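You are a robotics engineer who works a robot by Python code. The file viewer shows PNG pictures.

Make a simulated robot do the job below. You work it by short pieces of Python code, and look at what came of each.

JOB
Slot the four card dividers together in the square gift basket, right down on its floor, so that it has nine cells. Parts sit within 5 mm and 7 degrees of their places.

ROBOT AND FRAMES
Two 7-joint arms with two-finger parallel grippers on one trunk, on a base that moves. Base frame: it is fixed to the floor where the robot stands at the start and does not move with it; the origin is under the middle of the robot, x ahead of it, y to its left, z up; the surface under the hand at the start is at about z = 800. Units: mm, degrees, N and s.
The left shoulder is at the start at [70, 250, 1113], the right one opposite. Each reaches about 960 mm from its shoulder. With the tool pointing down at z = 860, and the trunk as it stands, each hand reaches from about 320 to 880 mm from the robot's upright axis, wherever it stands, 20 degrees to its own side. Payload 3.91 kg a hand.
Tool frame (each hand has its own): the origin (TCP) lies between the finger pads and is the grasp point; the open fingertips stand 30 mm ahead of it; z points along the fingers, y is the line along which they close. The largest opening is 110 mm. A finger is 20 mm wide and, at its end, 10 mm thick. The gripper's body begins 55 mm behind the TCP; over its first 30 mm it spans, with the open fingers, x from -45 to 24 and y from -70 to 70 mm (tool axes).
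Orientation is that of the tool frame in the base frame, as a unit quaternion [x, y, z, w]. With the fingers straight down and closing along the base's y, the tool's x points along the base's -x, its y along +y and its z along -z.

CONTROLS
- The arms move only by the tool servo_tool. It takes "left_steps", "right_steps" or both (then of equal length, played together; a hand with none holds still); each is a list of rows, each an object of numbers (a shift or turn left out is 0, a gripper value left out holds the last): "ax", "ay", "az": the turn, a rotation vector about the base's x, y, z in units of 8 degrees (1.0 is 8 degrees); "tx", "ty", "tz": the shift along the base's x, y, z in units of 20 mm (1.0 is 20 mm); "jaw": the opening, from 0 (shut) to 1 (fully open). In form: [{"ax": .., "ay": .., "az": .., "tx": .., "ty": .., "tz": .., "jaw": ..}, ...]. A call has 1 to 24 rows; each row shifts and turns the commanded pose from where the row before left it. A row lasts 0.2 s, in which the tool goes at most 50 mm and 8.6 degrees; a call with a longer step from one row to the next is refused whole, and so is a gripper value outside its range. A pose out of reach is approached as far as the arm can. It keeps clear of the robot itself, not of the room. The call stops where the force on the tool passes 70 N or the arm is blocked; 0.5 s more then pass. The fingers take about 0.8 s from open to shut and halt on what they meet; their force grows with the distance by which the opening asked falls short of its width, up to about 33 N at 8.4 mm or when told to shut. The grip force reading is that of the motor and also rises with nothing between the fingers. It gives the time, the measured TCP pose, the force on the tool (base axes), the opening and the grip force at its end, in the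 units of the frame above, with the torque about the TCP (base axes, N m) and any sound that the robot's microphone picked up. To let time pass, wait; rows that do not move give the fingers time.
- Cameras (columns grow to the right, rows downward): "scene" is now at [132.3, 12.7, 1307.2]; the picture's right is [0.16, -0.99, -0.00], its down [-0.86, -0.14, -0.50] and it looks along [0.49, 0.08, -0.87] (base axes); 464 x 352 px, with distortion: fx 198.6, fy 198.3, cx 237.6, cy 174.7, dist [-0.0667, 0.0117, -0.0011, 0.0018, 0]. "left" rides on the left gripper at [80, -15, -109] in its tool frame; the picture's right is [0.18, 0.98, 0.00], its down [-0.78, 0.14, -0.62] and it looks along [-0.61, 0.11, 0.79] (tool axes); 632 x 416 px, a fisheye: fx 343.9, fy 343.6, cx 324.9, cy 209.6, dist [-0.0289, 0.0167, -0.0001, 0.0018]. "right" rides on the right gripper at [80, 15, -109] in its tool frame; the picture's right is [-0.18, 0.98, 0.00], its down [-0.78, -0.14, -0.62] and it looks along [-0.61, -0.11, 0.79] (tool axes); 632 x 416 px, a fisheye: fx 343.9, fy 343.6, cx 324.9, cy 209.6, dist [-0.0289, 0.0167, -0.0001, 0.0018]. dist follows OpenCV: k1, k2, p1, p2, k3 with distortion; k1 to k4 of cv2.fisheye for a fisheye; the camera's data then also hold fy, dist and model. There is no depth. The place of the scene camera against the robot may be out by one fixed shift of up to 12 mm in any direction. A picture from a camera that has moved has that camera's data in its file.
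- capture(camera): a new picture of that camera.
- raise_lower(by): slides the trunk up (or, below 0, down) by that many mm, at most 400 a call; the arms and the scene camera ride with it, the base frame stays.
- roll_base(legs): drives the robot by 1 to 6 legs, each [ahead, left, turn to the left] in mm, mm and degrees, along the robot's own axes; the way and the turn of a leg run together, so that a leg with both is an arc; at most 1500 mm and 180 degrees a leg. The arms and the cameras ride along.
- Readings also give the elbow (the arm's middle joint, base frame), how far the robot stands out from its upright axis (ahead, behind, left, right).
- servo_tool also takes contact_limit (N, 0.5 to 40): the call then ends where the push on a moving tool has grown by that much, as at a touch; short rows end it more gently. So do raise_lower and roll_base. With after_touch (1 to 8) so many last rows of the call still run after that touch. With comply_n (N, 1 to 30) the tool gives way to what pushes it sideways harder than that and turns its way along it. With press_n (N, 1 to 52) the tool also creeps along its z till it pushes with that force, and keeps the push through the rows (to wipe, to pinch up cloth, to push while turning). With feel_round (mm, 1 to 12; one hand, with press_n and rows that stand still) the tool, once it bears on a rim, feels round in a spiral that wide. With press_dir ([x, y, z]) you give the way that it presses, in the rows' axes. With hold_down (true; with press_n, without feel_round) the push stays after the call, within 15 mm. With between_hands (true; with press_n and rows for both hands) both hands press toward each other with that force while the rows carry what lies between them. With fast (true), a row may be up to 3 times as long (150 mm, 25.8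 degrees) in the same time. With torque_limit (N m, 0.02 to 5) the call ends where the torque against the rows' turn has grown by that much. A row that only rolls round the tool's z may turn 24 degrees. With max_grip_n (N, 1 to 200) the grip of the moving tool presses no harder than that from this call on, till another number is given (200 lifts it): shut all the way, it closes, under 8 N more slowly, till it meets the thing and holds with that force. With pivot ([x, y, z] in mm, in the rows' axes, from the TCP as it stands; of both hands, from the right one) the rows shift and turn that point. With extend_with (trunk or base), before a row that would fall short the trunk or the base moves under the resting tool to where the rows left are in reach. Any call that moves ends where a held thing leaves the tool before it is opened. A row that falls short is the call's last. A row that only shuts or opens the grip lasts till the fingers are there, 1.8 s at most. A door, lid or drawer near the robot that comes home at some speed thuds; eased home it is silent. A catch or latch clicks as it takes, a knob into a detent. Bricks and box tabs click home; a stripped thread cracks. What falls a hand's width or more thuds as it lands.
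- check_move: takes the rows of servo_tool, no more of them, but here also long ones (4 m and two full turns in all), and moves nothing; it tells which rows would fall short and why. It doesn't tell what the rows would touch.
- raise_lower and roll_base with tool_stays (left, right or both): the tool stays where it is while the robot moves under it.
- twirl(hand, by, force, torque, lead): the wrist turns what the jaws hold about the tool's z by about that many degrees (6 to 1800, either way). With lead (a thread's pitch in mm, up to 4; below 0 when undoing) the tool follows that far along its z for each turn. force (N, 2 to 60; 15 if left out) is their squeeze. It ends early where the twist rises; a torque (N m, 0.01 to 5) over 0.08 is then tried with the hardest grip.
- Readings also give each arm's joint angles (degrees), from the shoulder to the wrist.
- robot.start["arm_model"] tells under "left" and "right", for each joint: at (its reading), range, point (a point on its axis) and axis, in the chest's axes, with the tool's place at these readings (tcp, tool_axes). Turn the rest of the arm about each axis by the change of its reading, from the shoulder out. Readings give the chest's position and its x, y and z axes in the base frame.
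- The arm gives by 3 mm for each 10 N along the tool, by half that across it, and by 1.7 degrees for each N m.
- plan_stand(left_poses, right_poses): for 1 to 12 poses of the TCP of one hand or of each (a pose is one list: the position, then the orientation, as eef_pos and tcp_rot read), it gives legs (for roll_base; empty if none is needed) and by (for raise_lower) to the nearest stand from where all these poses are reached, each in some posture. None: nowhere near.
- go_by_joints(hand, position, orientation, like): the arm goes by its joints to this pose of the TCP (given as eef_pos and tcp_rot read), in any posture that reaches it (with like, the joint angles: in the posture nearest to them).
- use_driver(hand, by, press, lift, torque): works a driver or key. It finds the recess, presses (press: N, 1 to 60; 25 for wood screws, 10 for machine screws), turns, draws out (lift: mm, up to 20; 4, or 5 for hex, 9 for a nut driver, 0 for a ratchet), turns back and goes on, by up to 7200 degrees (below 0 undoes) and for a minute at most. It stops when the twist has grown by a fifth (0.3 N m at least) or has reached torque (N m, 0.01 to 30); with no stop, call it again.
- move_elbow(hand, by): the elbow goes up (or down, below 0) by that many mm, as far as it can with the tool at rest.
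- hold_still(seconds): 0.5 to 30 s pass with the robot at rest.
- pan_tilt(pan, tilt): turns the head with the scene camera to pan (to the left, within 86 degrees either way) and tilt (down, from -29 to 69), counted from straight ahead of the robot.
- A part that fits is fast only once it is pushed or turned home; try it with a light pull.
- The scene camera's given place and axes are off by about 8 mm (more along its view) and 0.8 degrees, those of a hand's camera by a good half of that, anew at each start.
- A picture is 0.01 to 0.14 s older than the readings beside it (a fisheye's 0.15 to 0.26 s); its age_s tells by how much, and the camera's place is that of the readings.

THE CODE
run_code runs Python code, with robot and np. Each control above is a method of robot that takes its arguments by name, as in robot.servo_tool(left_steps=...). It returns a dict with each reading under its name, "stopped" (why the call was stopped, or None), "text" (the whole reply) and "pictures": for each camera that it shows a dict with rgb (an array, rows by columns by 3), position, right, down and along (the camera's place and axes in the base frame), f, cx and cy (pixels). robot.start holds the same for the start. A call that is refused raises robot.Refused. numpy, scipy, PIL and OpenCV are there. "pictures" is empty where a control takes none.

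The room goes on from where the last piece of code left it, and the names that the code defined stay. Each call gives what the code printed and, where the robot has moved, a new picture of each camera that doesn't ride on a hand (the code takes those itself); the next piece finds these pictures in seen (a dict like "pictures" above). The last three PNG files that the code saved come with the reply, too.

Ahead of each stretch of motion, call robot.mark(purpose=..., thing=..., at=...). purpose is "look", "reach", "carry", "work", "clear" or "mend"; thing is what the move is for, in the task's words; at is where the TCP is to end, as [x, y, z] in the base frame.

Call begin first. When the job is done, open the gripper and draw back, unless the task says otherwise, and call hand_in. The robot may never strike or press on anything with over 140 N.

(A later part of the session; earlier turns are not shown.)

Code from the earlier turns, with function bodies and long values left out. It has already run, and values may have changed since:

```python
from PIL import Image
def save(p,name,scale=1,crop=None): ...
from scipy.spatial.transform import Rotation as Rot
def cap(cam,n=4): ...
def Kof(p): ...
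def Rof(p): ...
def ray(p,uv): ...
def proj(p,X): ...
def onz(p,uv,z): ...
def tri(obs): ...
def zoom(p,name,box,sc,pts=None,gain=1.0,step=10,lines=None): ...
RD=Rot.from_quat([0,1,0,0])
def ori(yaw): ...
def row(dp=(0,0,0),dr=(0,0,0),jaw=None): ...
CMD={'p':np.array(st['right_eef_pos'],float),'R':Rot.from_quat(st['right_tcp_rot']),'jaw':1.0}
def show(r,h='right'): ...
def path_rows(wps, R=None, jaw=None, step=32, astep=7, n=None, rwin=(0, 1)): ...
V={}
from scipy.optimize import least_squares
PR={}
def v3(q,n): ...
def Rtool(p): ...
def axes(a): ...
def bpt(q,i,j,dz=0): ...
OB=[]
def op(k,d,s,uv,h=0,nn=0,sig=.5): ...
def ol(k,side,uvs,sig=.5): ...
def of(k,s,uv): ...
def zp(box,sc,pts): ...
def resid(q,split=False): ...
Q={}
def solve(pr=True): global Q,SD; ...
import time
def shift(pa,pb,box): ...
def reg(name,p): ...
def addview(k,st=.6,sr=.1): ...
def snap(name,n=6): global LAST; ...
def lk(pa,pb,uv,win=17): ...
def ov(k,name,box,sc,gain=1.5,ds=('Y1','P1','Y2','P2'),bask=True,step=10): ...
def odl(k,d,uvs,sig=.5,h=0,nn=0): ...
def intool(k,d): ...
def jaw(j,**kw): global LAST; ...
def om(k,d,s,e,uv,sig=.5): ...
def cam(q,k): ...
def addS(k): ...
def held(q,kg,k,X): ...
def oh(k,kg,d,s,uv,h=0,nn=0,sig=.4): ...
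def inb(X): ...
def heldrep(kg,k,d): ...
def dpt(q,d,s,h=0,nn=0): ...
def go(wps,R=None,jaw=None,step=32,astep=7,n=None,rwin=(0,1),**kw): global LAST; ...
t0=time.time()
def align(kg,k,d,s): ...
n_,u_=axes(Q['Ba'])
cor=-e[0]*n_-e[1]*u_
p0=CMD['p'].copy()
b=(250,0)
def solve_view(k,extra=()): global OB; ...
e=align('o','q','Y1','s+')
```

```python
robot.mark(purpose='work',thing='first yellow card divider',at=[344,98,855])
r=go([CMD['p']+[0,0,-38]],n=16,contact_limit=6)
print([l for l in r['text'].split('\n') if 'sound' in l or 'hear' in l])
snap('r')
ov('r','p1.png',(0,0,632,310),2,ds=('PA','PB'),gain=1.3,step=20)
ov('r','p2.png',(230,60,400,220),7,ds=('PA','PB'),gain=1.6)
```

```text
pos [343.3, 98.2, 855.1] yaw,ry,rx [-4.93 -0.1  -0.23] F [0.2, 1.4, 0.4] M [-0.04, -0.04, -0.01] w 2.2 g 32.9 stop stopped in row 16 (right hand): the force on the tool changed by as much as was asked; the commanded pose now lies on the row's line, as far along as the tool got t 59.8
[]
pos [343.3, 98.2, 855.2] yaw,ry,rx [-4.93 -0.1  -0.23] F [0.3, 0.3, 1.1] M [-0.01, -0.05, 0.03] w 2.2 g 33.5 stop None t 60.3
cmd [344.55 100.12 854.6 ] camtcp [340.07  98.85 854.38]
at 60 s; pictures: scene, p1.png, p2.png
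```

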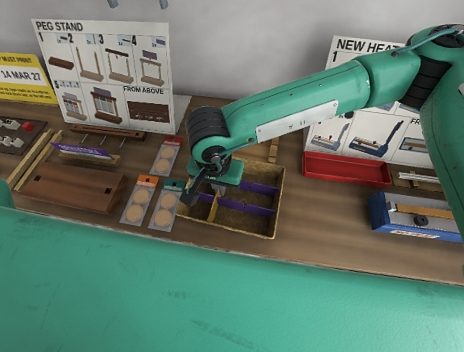

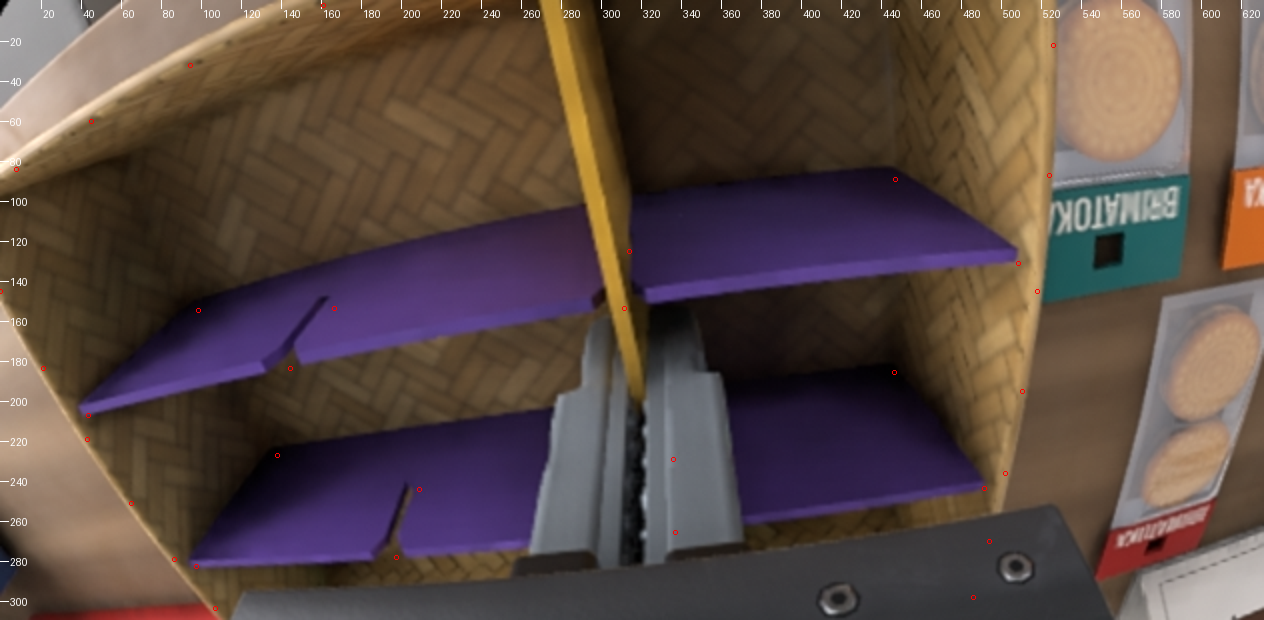

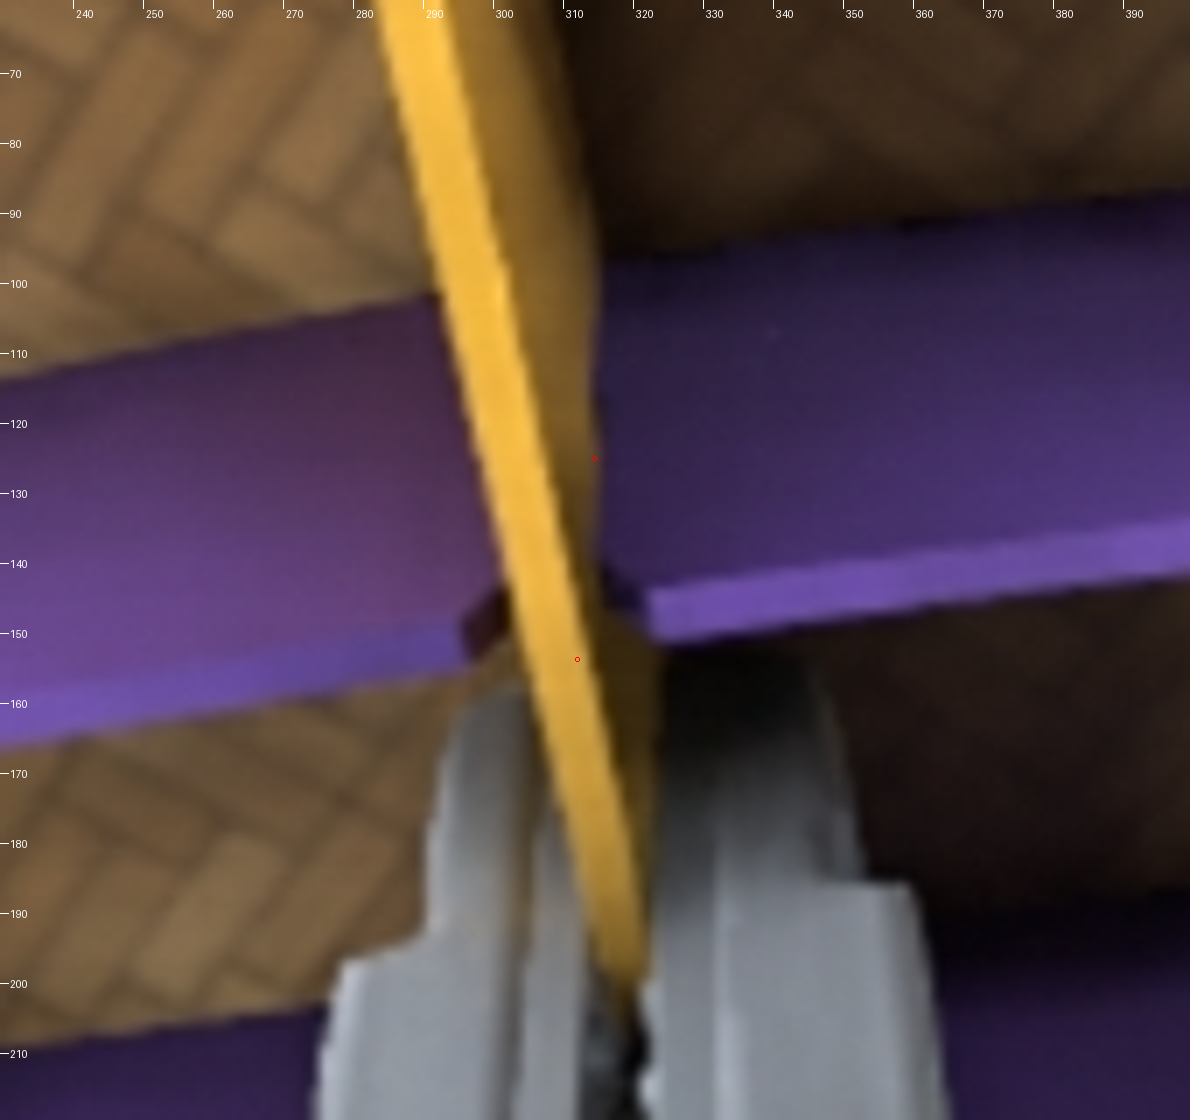

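```python
robot.mark(purpose='clear',thing='first yellow card divider',at=[344,98,897])
LAST=robot.servo_tool(right_steps=[{'jaw':.12},{'jaw':.24}]);CMD['jaw']=.24;show(LAST)
p0=CMD['p'].copy()
r=go([p0+[0,0,42]],step=16)
robot.mark(purpose='reach',thing='second yellow card divider',at=[575,37,854])
r=go([p0+[0,0,72],(575.6,37.9,926),(575.6,37.9,897)],ori(-93.8),step=30,rwin=(.08,.93))
snap('s')
ov('s','n.png',(220,0,520,300),4,ds=('Y2',))
ov('s','n2.png',(0,0,300,300),4,ds=('PA','PB'))
ov('Ss','sf.png',(150,120,320,270),7,ds=())
```

```text
pos [343.1, 99.5, 855.2] yaw,ry,rx [-4.93  0.01 -0.23] F [-0.2, 0.3, -0.3] M [-0.01, 0.0, -0.02] w 26.2 g 0.2 stop None t 61.2
pos [344.2, 98.4, 896.1] yaw,ry,rx [-4.93  0.01 -0.23] F [0.2, -0.3, 0.4] M [-0.01, 0.01, 0.02] w 26.2 g 0.2 stop None t 62.5
pos [574.0, 37.7, 896.8] yaw,ry,rx [-93.73   0.26  -0.56] F [0.0, 0.3, -0.2] M [-0.02, -0.01, 0.0] w 26.2 g 0.2 stop None t 66.9
pos [574.0, 37.8, 897.3] yaw,ry,rx [-93.73   0.18  -0.48] F [0.6, 0.5, 0.3] M [0.02, 0.0, -0.02] w 26.2 g 0.0 stop None t 67.4
cmd [575.6  37.9 897. ] camtcp [572.23  38.01 895.9 ]
at 67 s; pictures: scene, n.png, n2.png, sf.png
```

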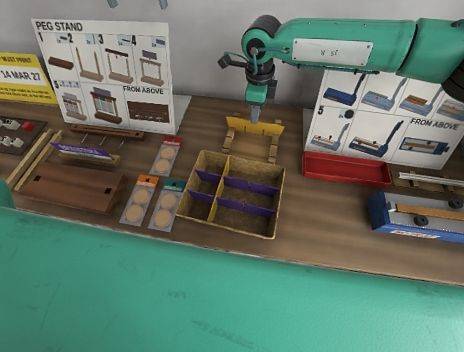

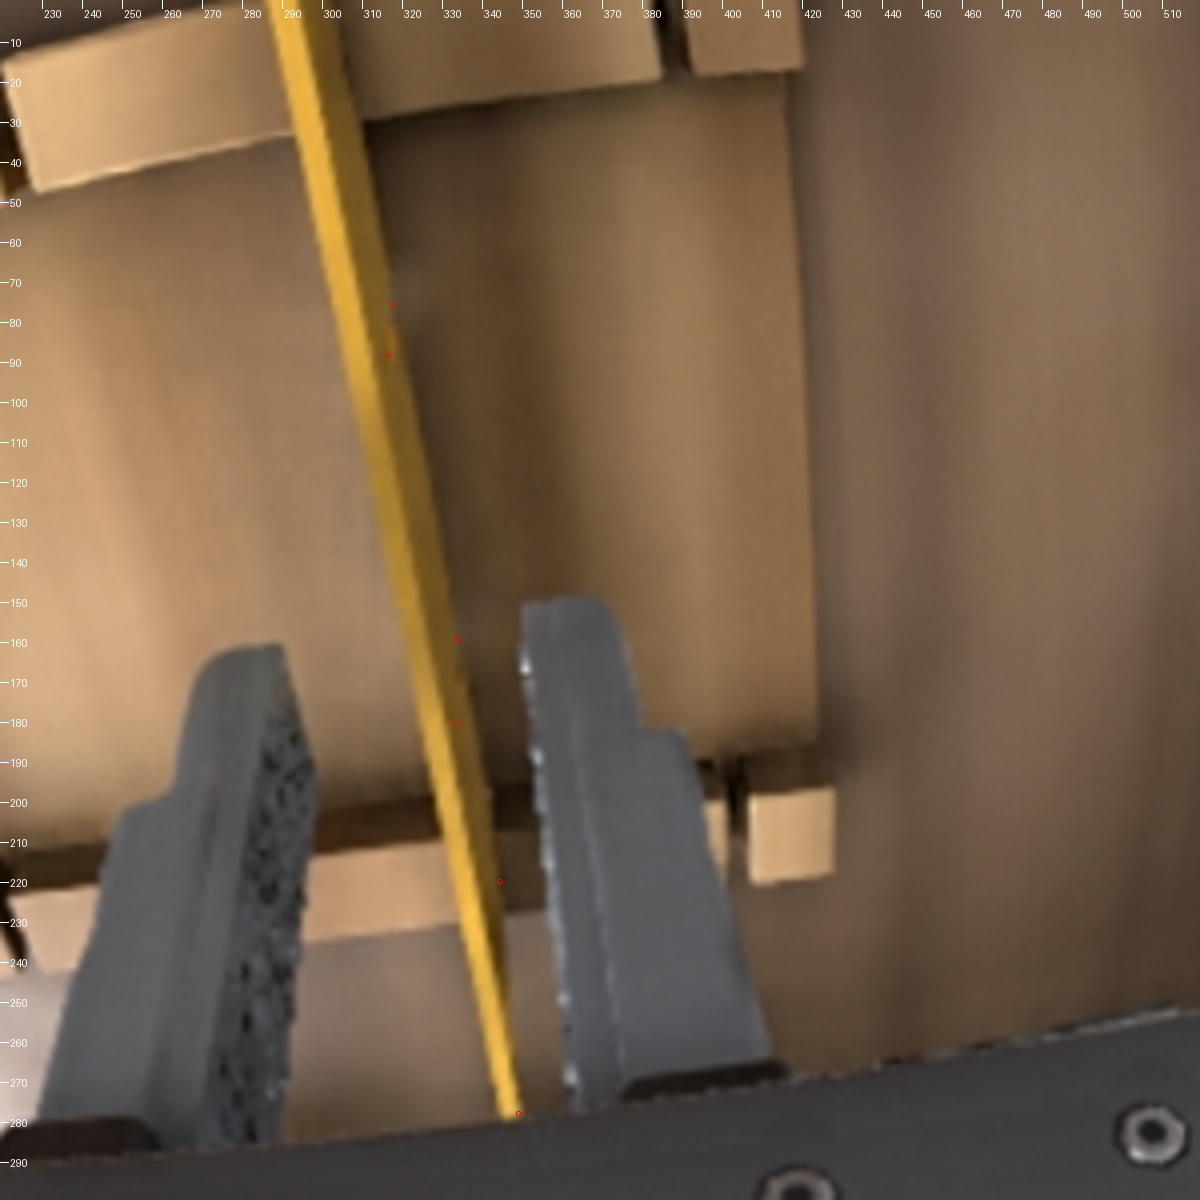

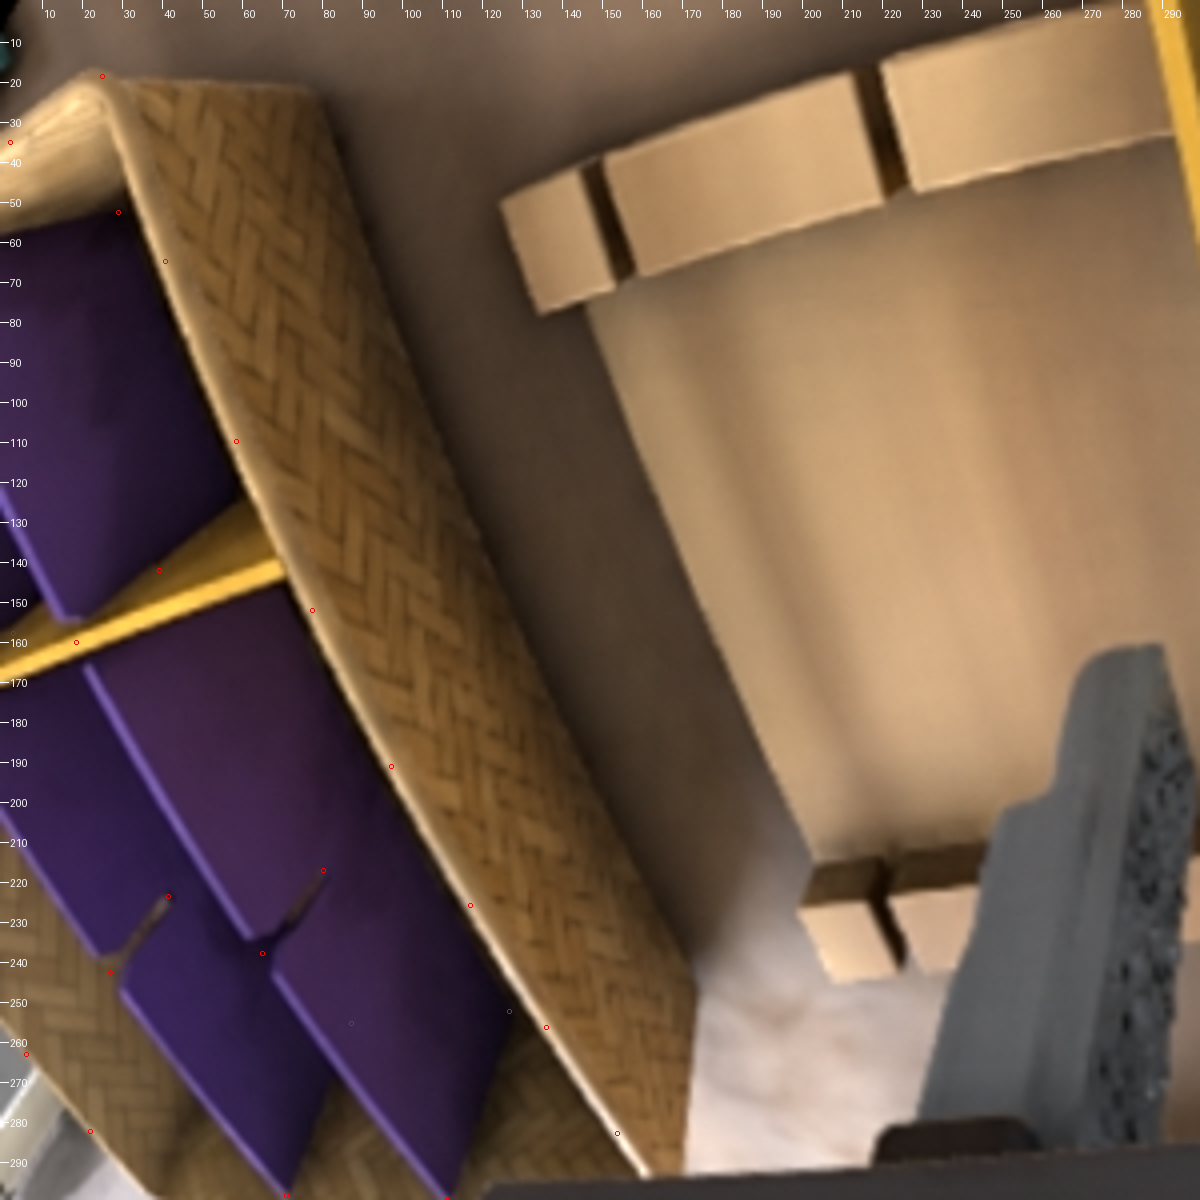

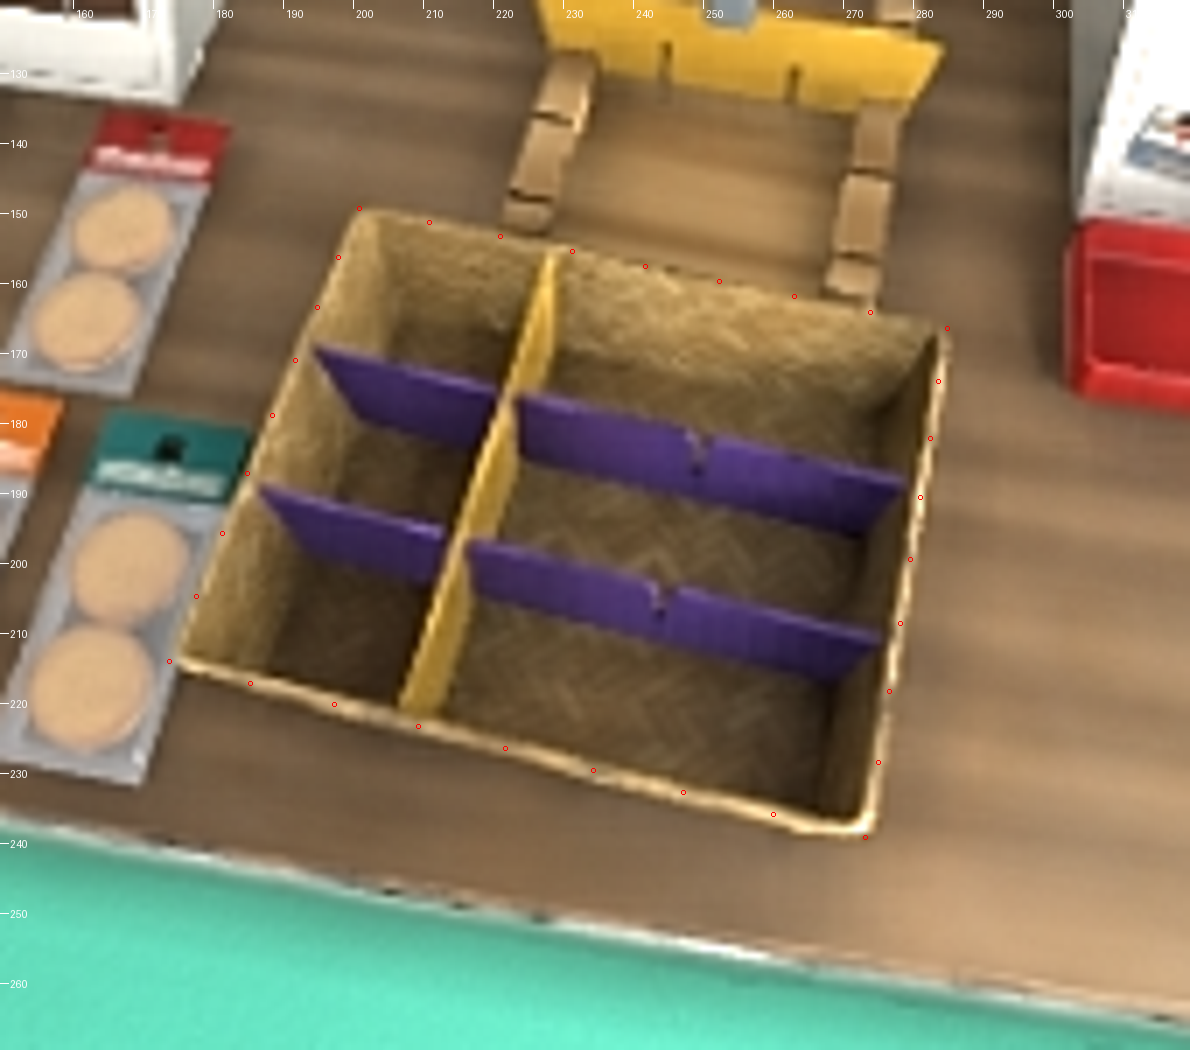

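```python
b=(220,0)
odl('s','Y2',zp(b,4,[(289,15),(326,200),(369,390),(424,690),(476,950),(509,1105)]))
b=(0,0)
for d,s,e_,uv in [('PB',1,1,(66,622)),('PB',1,-1,(87,664)),('PB',-1,1,(251,939)),('PB',-1,-1,(274,973)),('PA',-1,1,(99,958)),('PA',-1,-1,(121,990))]: om('s',d,s,e_,zp(b,4,[uv])[0],.8)
ol('s','far',zp(b,4,[(162,262),(233,442),(310,611),(390,767),(544,1030),(640,1168)]),.8)
solve_view('s');intool('s','Y2')
c=cam(Q,'s');dd=dpt(Q,'Y2',0)-c['T'];print(dd,(Rot.from_matrix(c['Rt'])*RD.inv()).as_euler('zyx',degrees=True))
if np.abs(dd[:2]).max()<2.5:
    r=go([CMD['p']+[dd[0]-.3,dd[1],dd[2]-1.5]],jaw=0.16,step=14)
    r=jaw(0);snap('t')
    ov('t','j.png',(200,0,500,300),4,ds=('Y2',))
    ov('t','j2.png',(0,0,250,300),4,ds=('PA','PB'))
    Image.fromarray(np.hstack([V[k]['rgb'][80:160,295:335] for k in ('o','p','t')])).resize((1440,960),Image.BICUBIC).save('cmp.png')
```

```text
res 0.6251159622276864
Y2 top centre in tool [-0.64  0.5  42.2 ] u [57.3   0.28 -0.28] n [-0.28 57.3  -0.23] T [573.36  38.47 896.2 ] dv [1.13 0.46 0.3 ] [0.03 0.01 0.04]
[  0.27  -0.86 -42.2 ] [-93.5    0.25  -0.27]
pos [574.3, 35.8, 853.1] yaw,ry,rx [-93.65   0.16   0.01] F [-0.9, 0.3, -0.3] M [-0.01, -0.03, -0.03] w 19.2 g 0.1 stop None t 68.8
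pos [574.5, 36.2, 853.2] yaw,ry,rx [-93.65   0.17  -0.16] F [0.9, 1.2, 0.1] M [0.02, 0.02, -0.02] w 2.0 g 33.3 stop None t 69.8
pos [574.5, 36.2, 853.2] yaw,ry,rx [-93.65   0.17  -0.16] F [0.4, -0.1, -0.6] M [-0.01, -0.01, 0.02] w 2.0 g 33.1 stop None t 70.3
cmd [575.57  37.04 853.3 ] camtcp [572.59  36.38 850.67]
at 70 s; pictures: scene, j.png, j2.png, cmp.png
```

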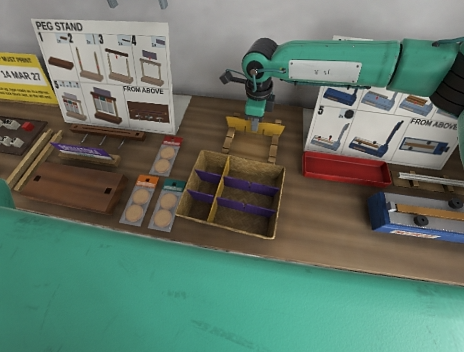

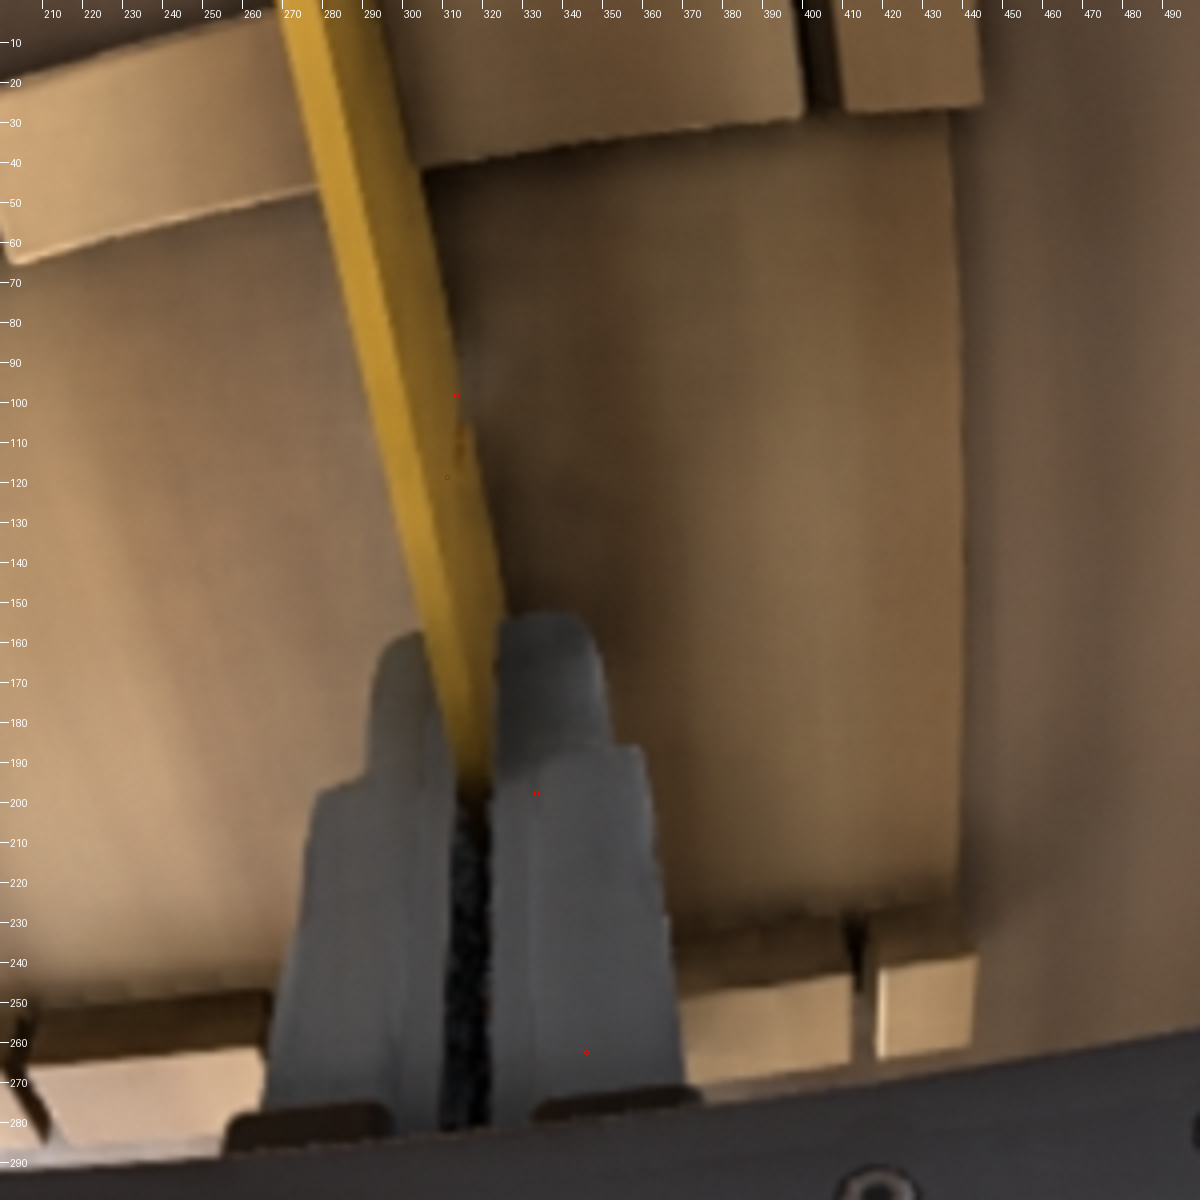

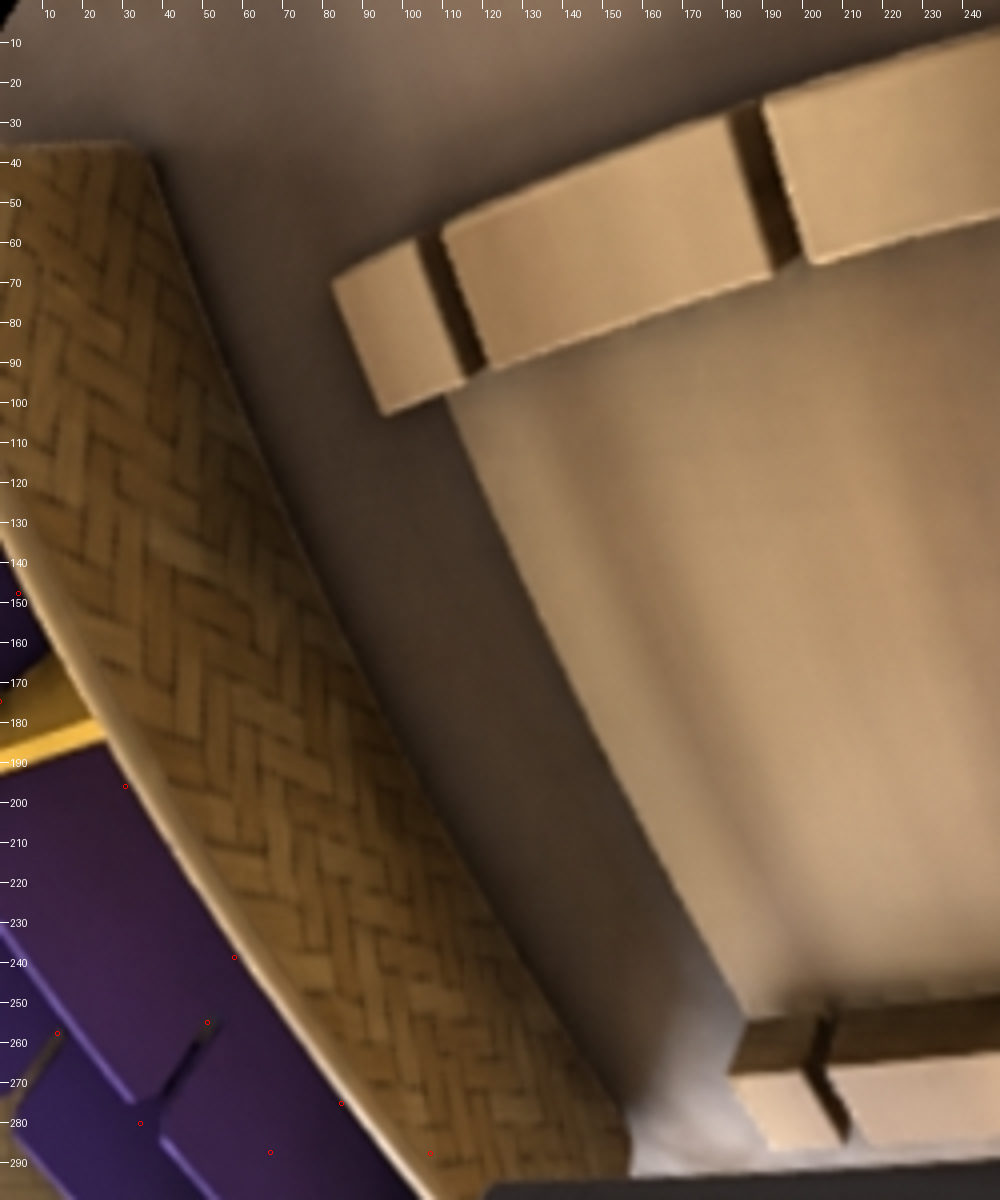

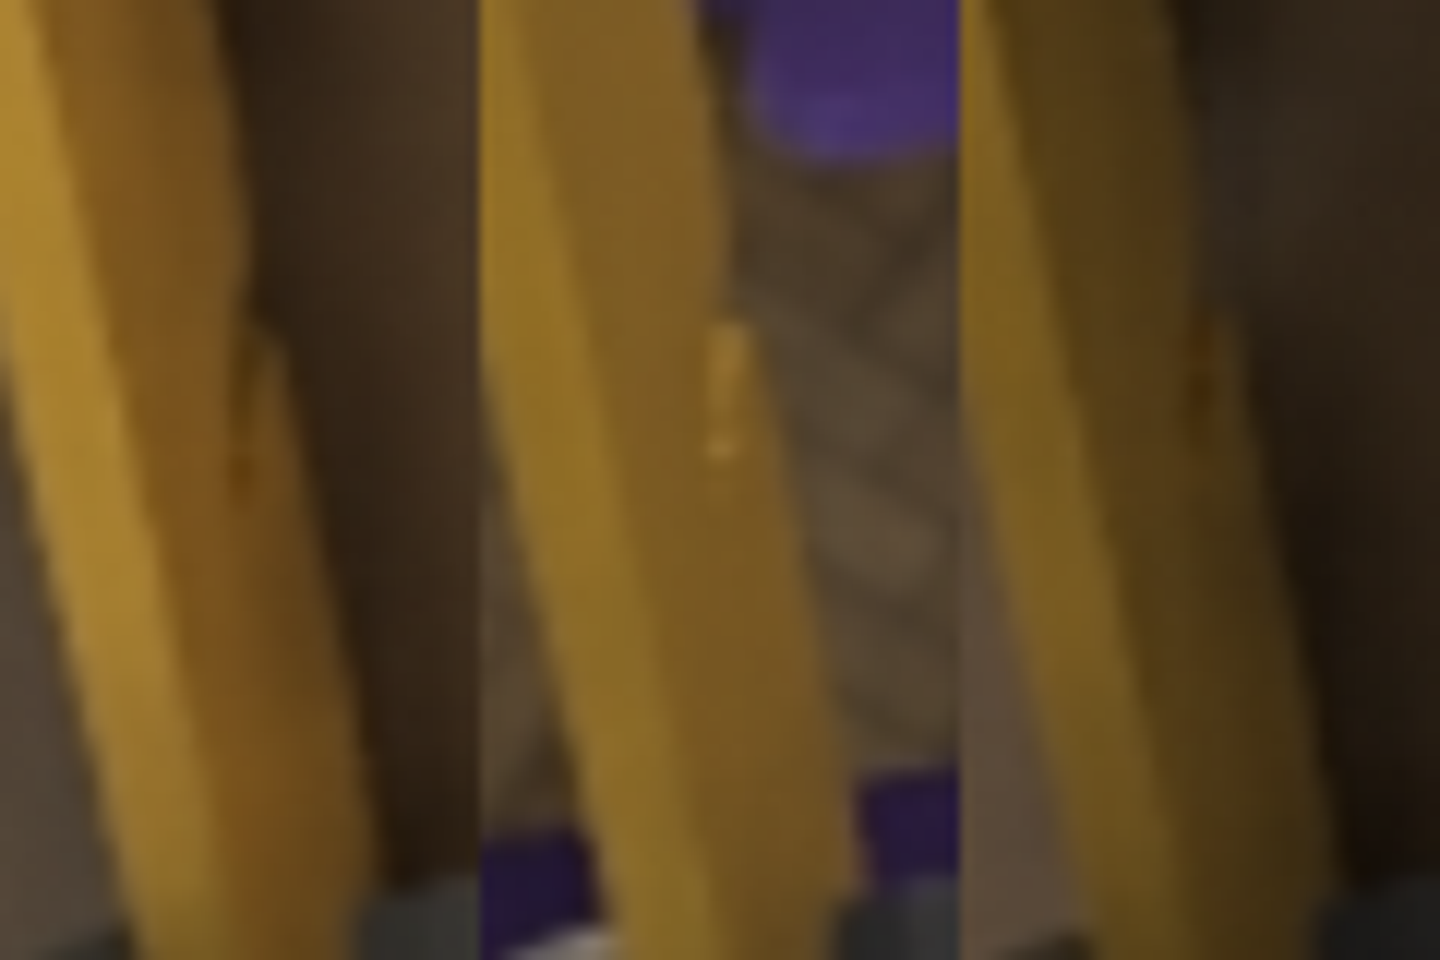

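```python
odl('t','Y2',zp((200,0),4,[(299,15),(346,220),(397,440),(436,600)]))
b=(0,0)
for d,s,e_,uv in [('PB',-1,1,(134,1104)),('PB',-1,-1,(161,1138))]: om('t',d,s,e_,zp(b,4,[uv])[0],.8)
ol('t','far',zp(b,4,[(45,605),(180,858),(295,1032),(420,1185)]),1)
solve_view('t');intool('t','Y2')
robot.mark(purpose='carry',thing='second yellow card divider',at=[337,27,854])
dl=(dpt(Q,'PA','s-')+dpt(Q,'PB','s-')-dpt(Q,'PA','s+')-dpt(Q,'PB','s+'))/2
tgt=np.array([344.55,100.12,0])+dl+.8*n_;print(tgt)
p0=CMD['p'].copy()
r=go([p0+[0,0,25]],step=12)
wp=[p0+[0,0,80],p0+[-35,-1,88],(tgt[0],tgt[1],940),(tgt[0],tgt[1],915)]
r=go(wp,ori(-4.95),step=28,rwin=(.15,.92),n=22)
snap('u')
ov('u','p1.png',(100,0,400,300),4,ds=('PA','PB'),gain=1.3)
ov('u','p2.png',(290,0,600,300),4,ds=('PA','PB'),gain=1.3)
Image.fromarray(np.hstack([V[k]['rgb'][80:160,295:335] for k in ('p','u')])).resize((960,960),Image.BICUBIC).save('cmp.png')
```

```text
res 0.8388317798991362
Y2 top centre in tool [ 0.88  0.53 -1.92] u [57.3   0.07 -0.17] n [-0.08 57.3  -0.19] T [573.04  36.76 852.08] dv [0.45 0.38 1.4 ] [ 0.01  0.07 -0.12]
[338.55  29.03   0.  ]
pos [574.3, 36.0, 878.3] yaw,ry,rx [-93.65   0.17  -0.16] F [-0.8, -0.1, -0.7] M [-0.03, 0.03, -0.02] w 2.0 g 33.0 stop None t 71.4
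pos [336.5, 26.8, 915.9] yaw,ry,rx [-4.93  0.12 -0.22] F [0.7, 0.6, -1.0] M [-0.04, -0.01, 0.02] w 2.0 g 32.6 stop None t 76.2
pos [336.4, 26.8, 916.1] yaw,ry,rx [-4.93  0.12 -0.22] F [0.4, 0.1, -0.8] M [-0.01, 0.0, -0.03] w 2.0 g 33.4 stop None t 76.7
cmd [338.55  29.03 915.  ] camtcp [334.34  28.   913.53]
at 77 s; pictures: scene, p1.png, p2.png, cmp.png
```

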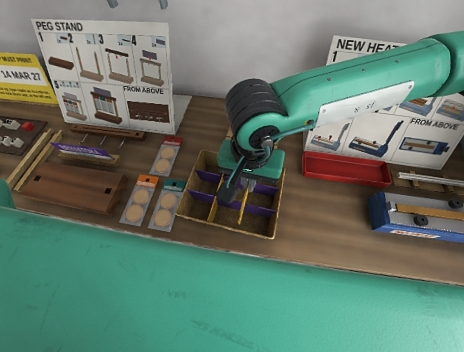

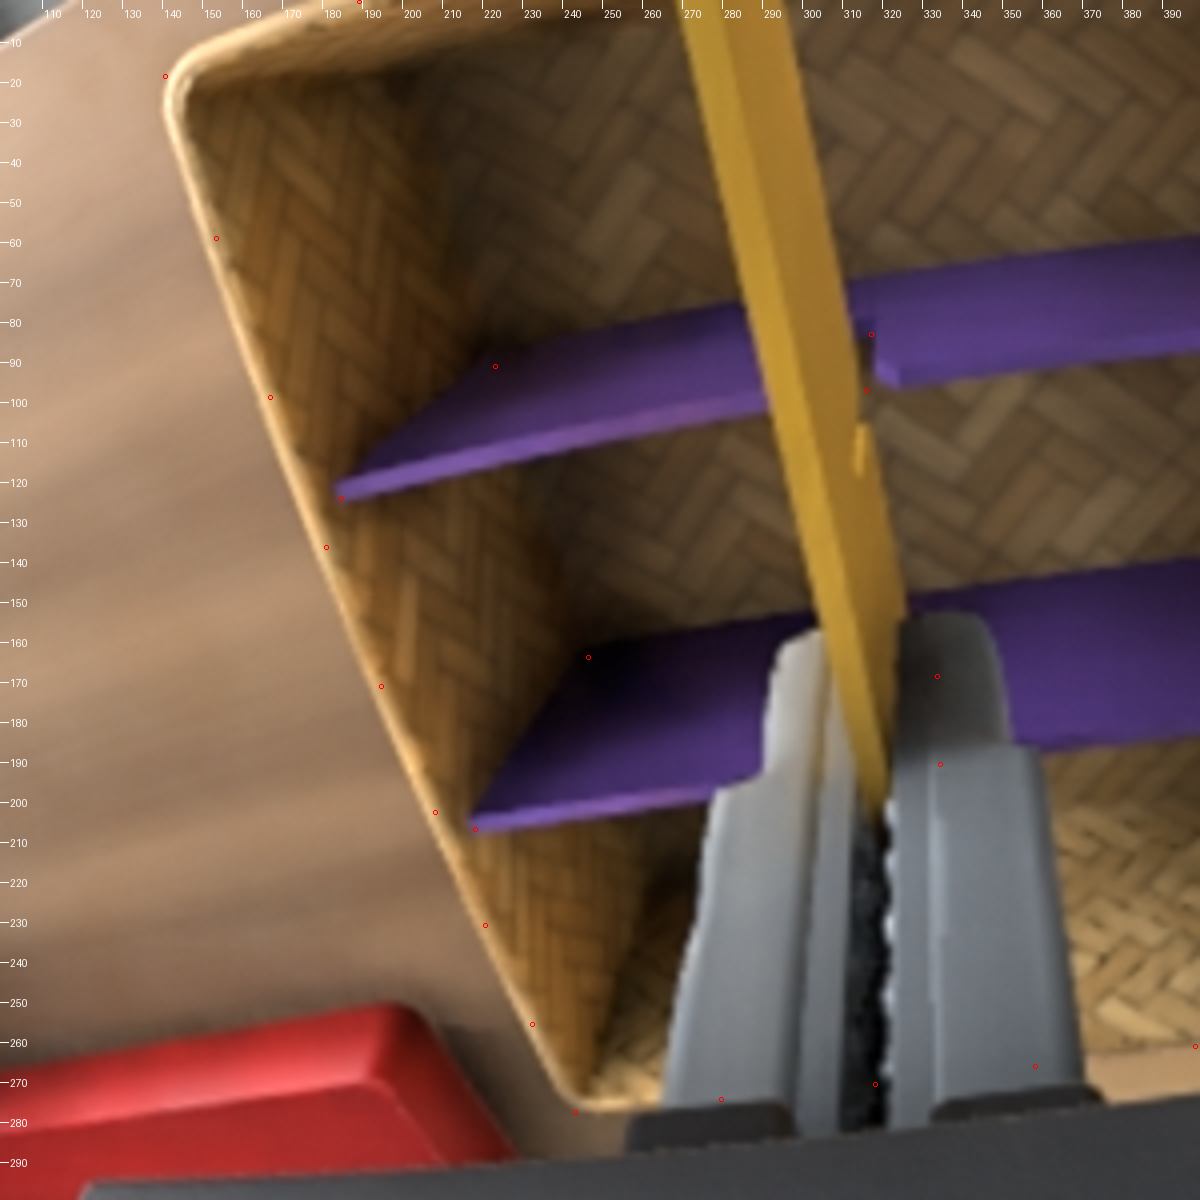

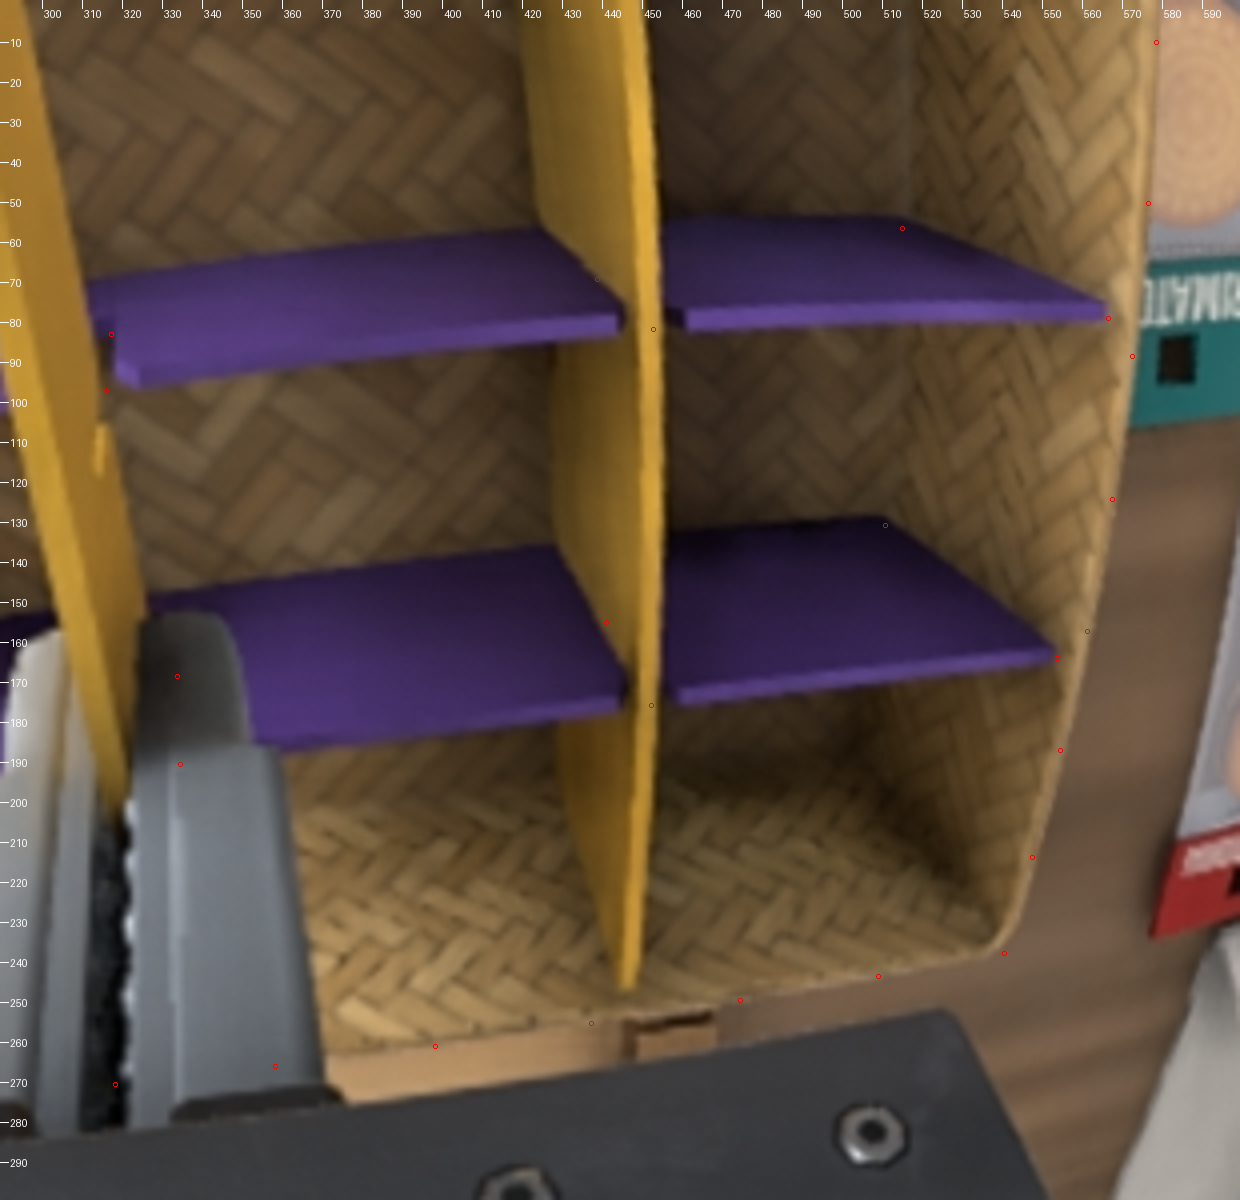

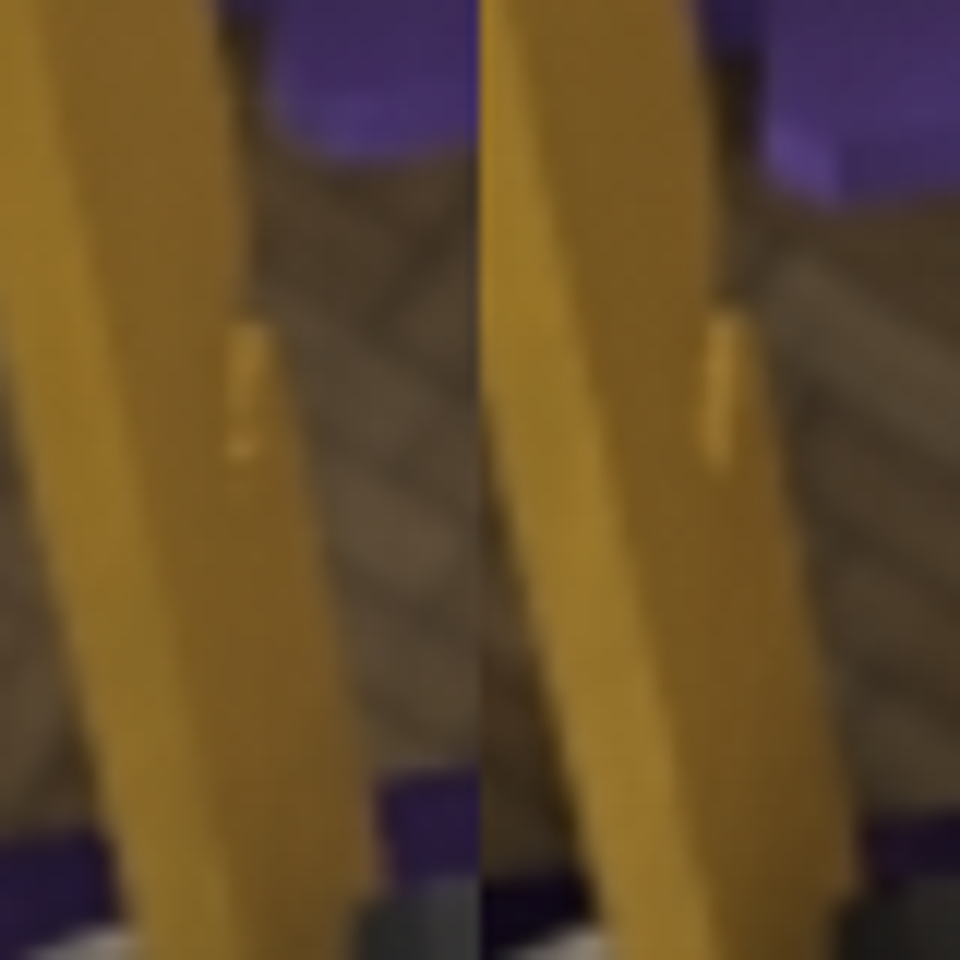

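```python
b=(100,0)
op('u','PA','-',zp(b,4,[(336,493)])[0]);op('u','PB','-',zp(b,4,[(468,826)])[0]);om('u','PA',-1,1,zp(b,4,[(899,379)])[0])
odl('u','PA',zp(b,4,[(450,465),(600,431),(750,404)]));odl('u','PB',zp(b,4,[(560,813),(700,794)]))
b=(290,0)
op('u','PA','+',zp(b,4,[(1106,311)])[0]);op('u','PB','+',zp(b,4,[(1054,653)])[0])
for d,s,e_,uv in [('PA',1,-1,(618,324)),('PA',1,1,(686,320)),('PB',1,-1,(621,704)),('PB',1,1,(680,697))]: om('u',d,s,e_,zp(b,4,[uv])[0])
odl('u','PA',zp(b,4,[(120,277),(300,250),(520,227),(800,216)]),h=1,nn=-1.5,sig=.7);odl('u','PB',zp(b,4,[(200,588),(400,562),(540,545),(800,521)]),h=1,nn=-1.5,sig=.7)
Q['vtt1']+=.45
solve_view('u');e=align('t','u','Y2','s-')
if np.abs(e[:2]).max()<2:
    cor=-e[0]*n_-e[1]*u_;p0=CMD['p'].copy()
    robot.mark(purpose='work',thing='second yellow card divider',at=[337,27,854])
    r=go([p0+cor+[0,0,-4],p0+cor+[0,0,-27]],n=10,contact_limit=4)
    snap('v')
    ov('v','p1.png',(100,0,400,300),4,ds=('PA','PB'),gain=1.3)
    ov('v','p2.png',(320,0,632,300),4,ds=('PA','PB'),gain=1.3)
    Image.fromarray(np.hstack([np.clip(V[k]['rgbf'][60:160,280:345]*1.6,0,255).astype(np.uint8) for k in ('q','v')])).resize((1300,1000),Image.BICUBIC).save('cmp.png')
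```

```text
res 0.5790974383636002
PA [-29.13 -35.68 854.2 ] PB [ 29.42 -35.41 854.13]
1 err A [-1.69 -0.21 10.35] err B [-1.41 -0.18 10.06]
0.5 err A [-1.54 -0.22 35.81] err B [-1.26 -0.19 35.53]
Y2 0 0 [ -1.11 -35.76 915.3 ]
Y2 0 1 [ -1.41 -35.74 864.37]
Y2 - 1 [ 81.09 -35.3  863.88]
Y2 + 1 [-83.9  -36.17 864.86]
tool in basket [ -0.68 -36.32 913.38] [-4.95  0.19 -0.15] dv [ 1.    0.12 -0.15] [ 0.09 -0.01  0.  ]
Y2 top centre in tool [ 0.43  0.56 -1.92] u [57.3   0.07 -0.17] n [-0.08 57.3  -0.19] T [573.04  37.21 852.08] dv [0.45 0.83 1.4 ] [ 0.01  0.07 -0.12]
pos [337.7, 26.5, 889.4] yaw,ry,rx [-4.93  0.12 -0.22] F [-0.9, 0.1, -0.1] M [0.01, -0.06, 0.02] w 2.0 g 32.7 stop None t 79.2
pos [337.7, 26.6, 889.3] yaw,ry,rx [-4.93  0.12 -0.22] F [0.2, 0.2, 0.2] M [0.0, 0.01, 0.02] w 2.0 g 33.1 stop None t 79.7
cmd [340.04  29.1  888.  ] camtcp [336.1   30.14 885.95]
at 80 s; pictures: scene, p1.png, p2.png, cmp.png
```

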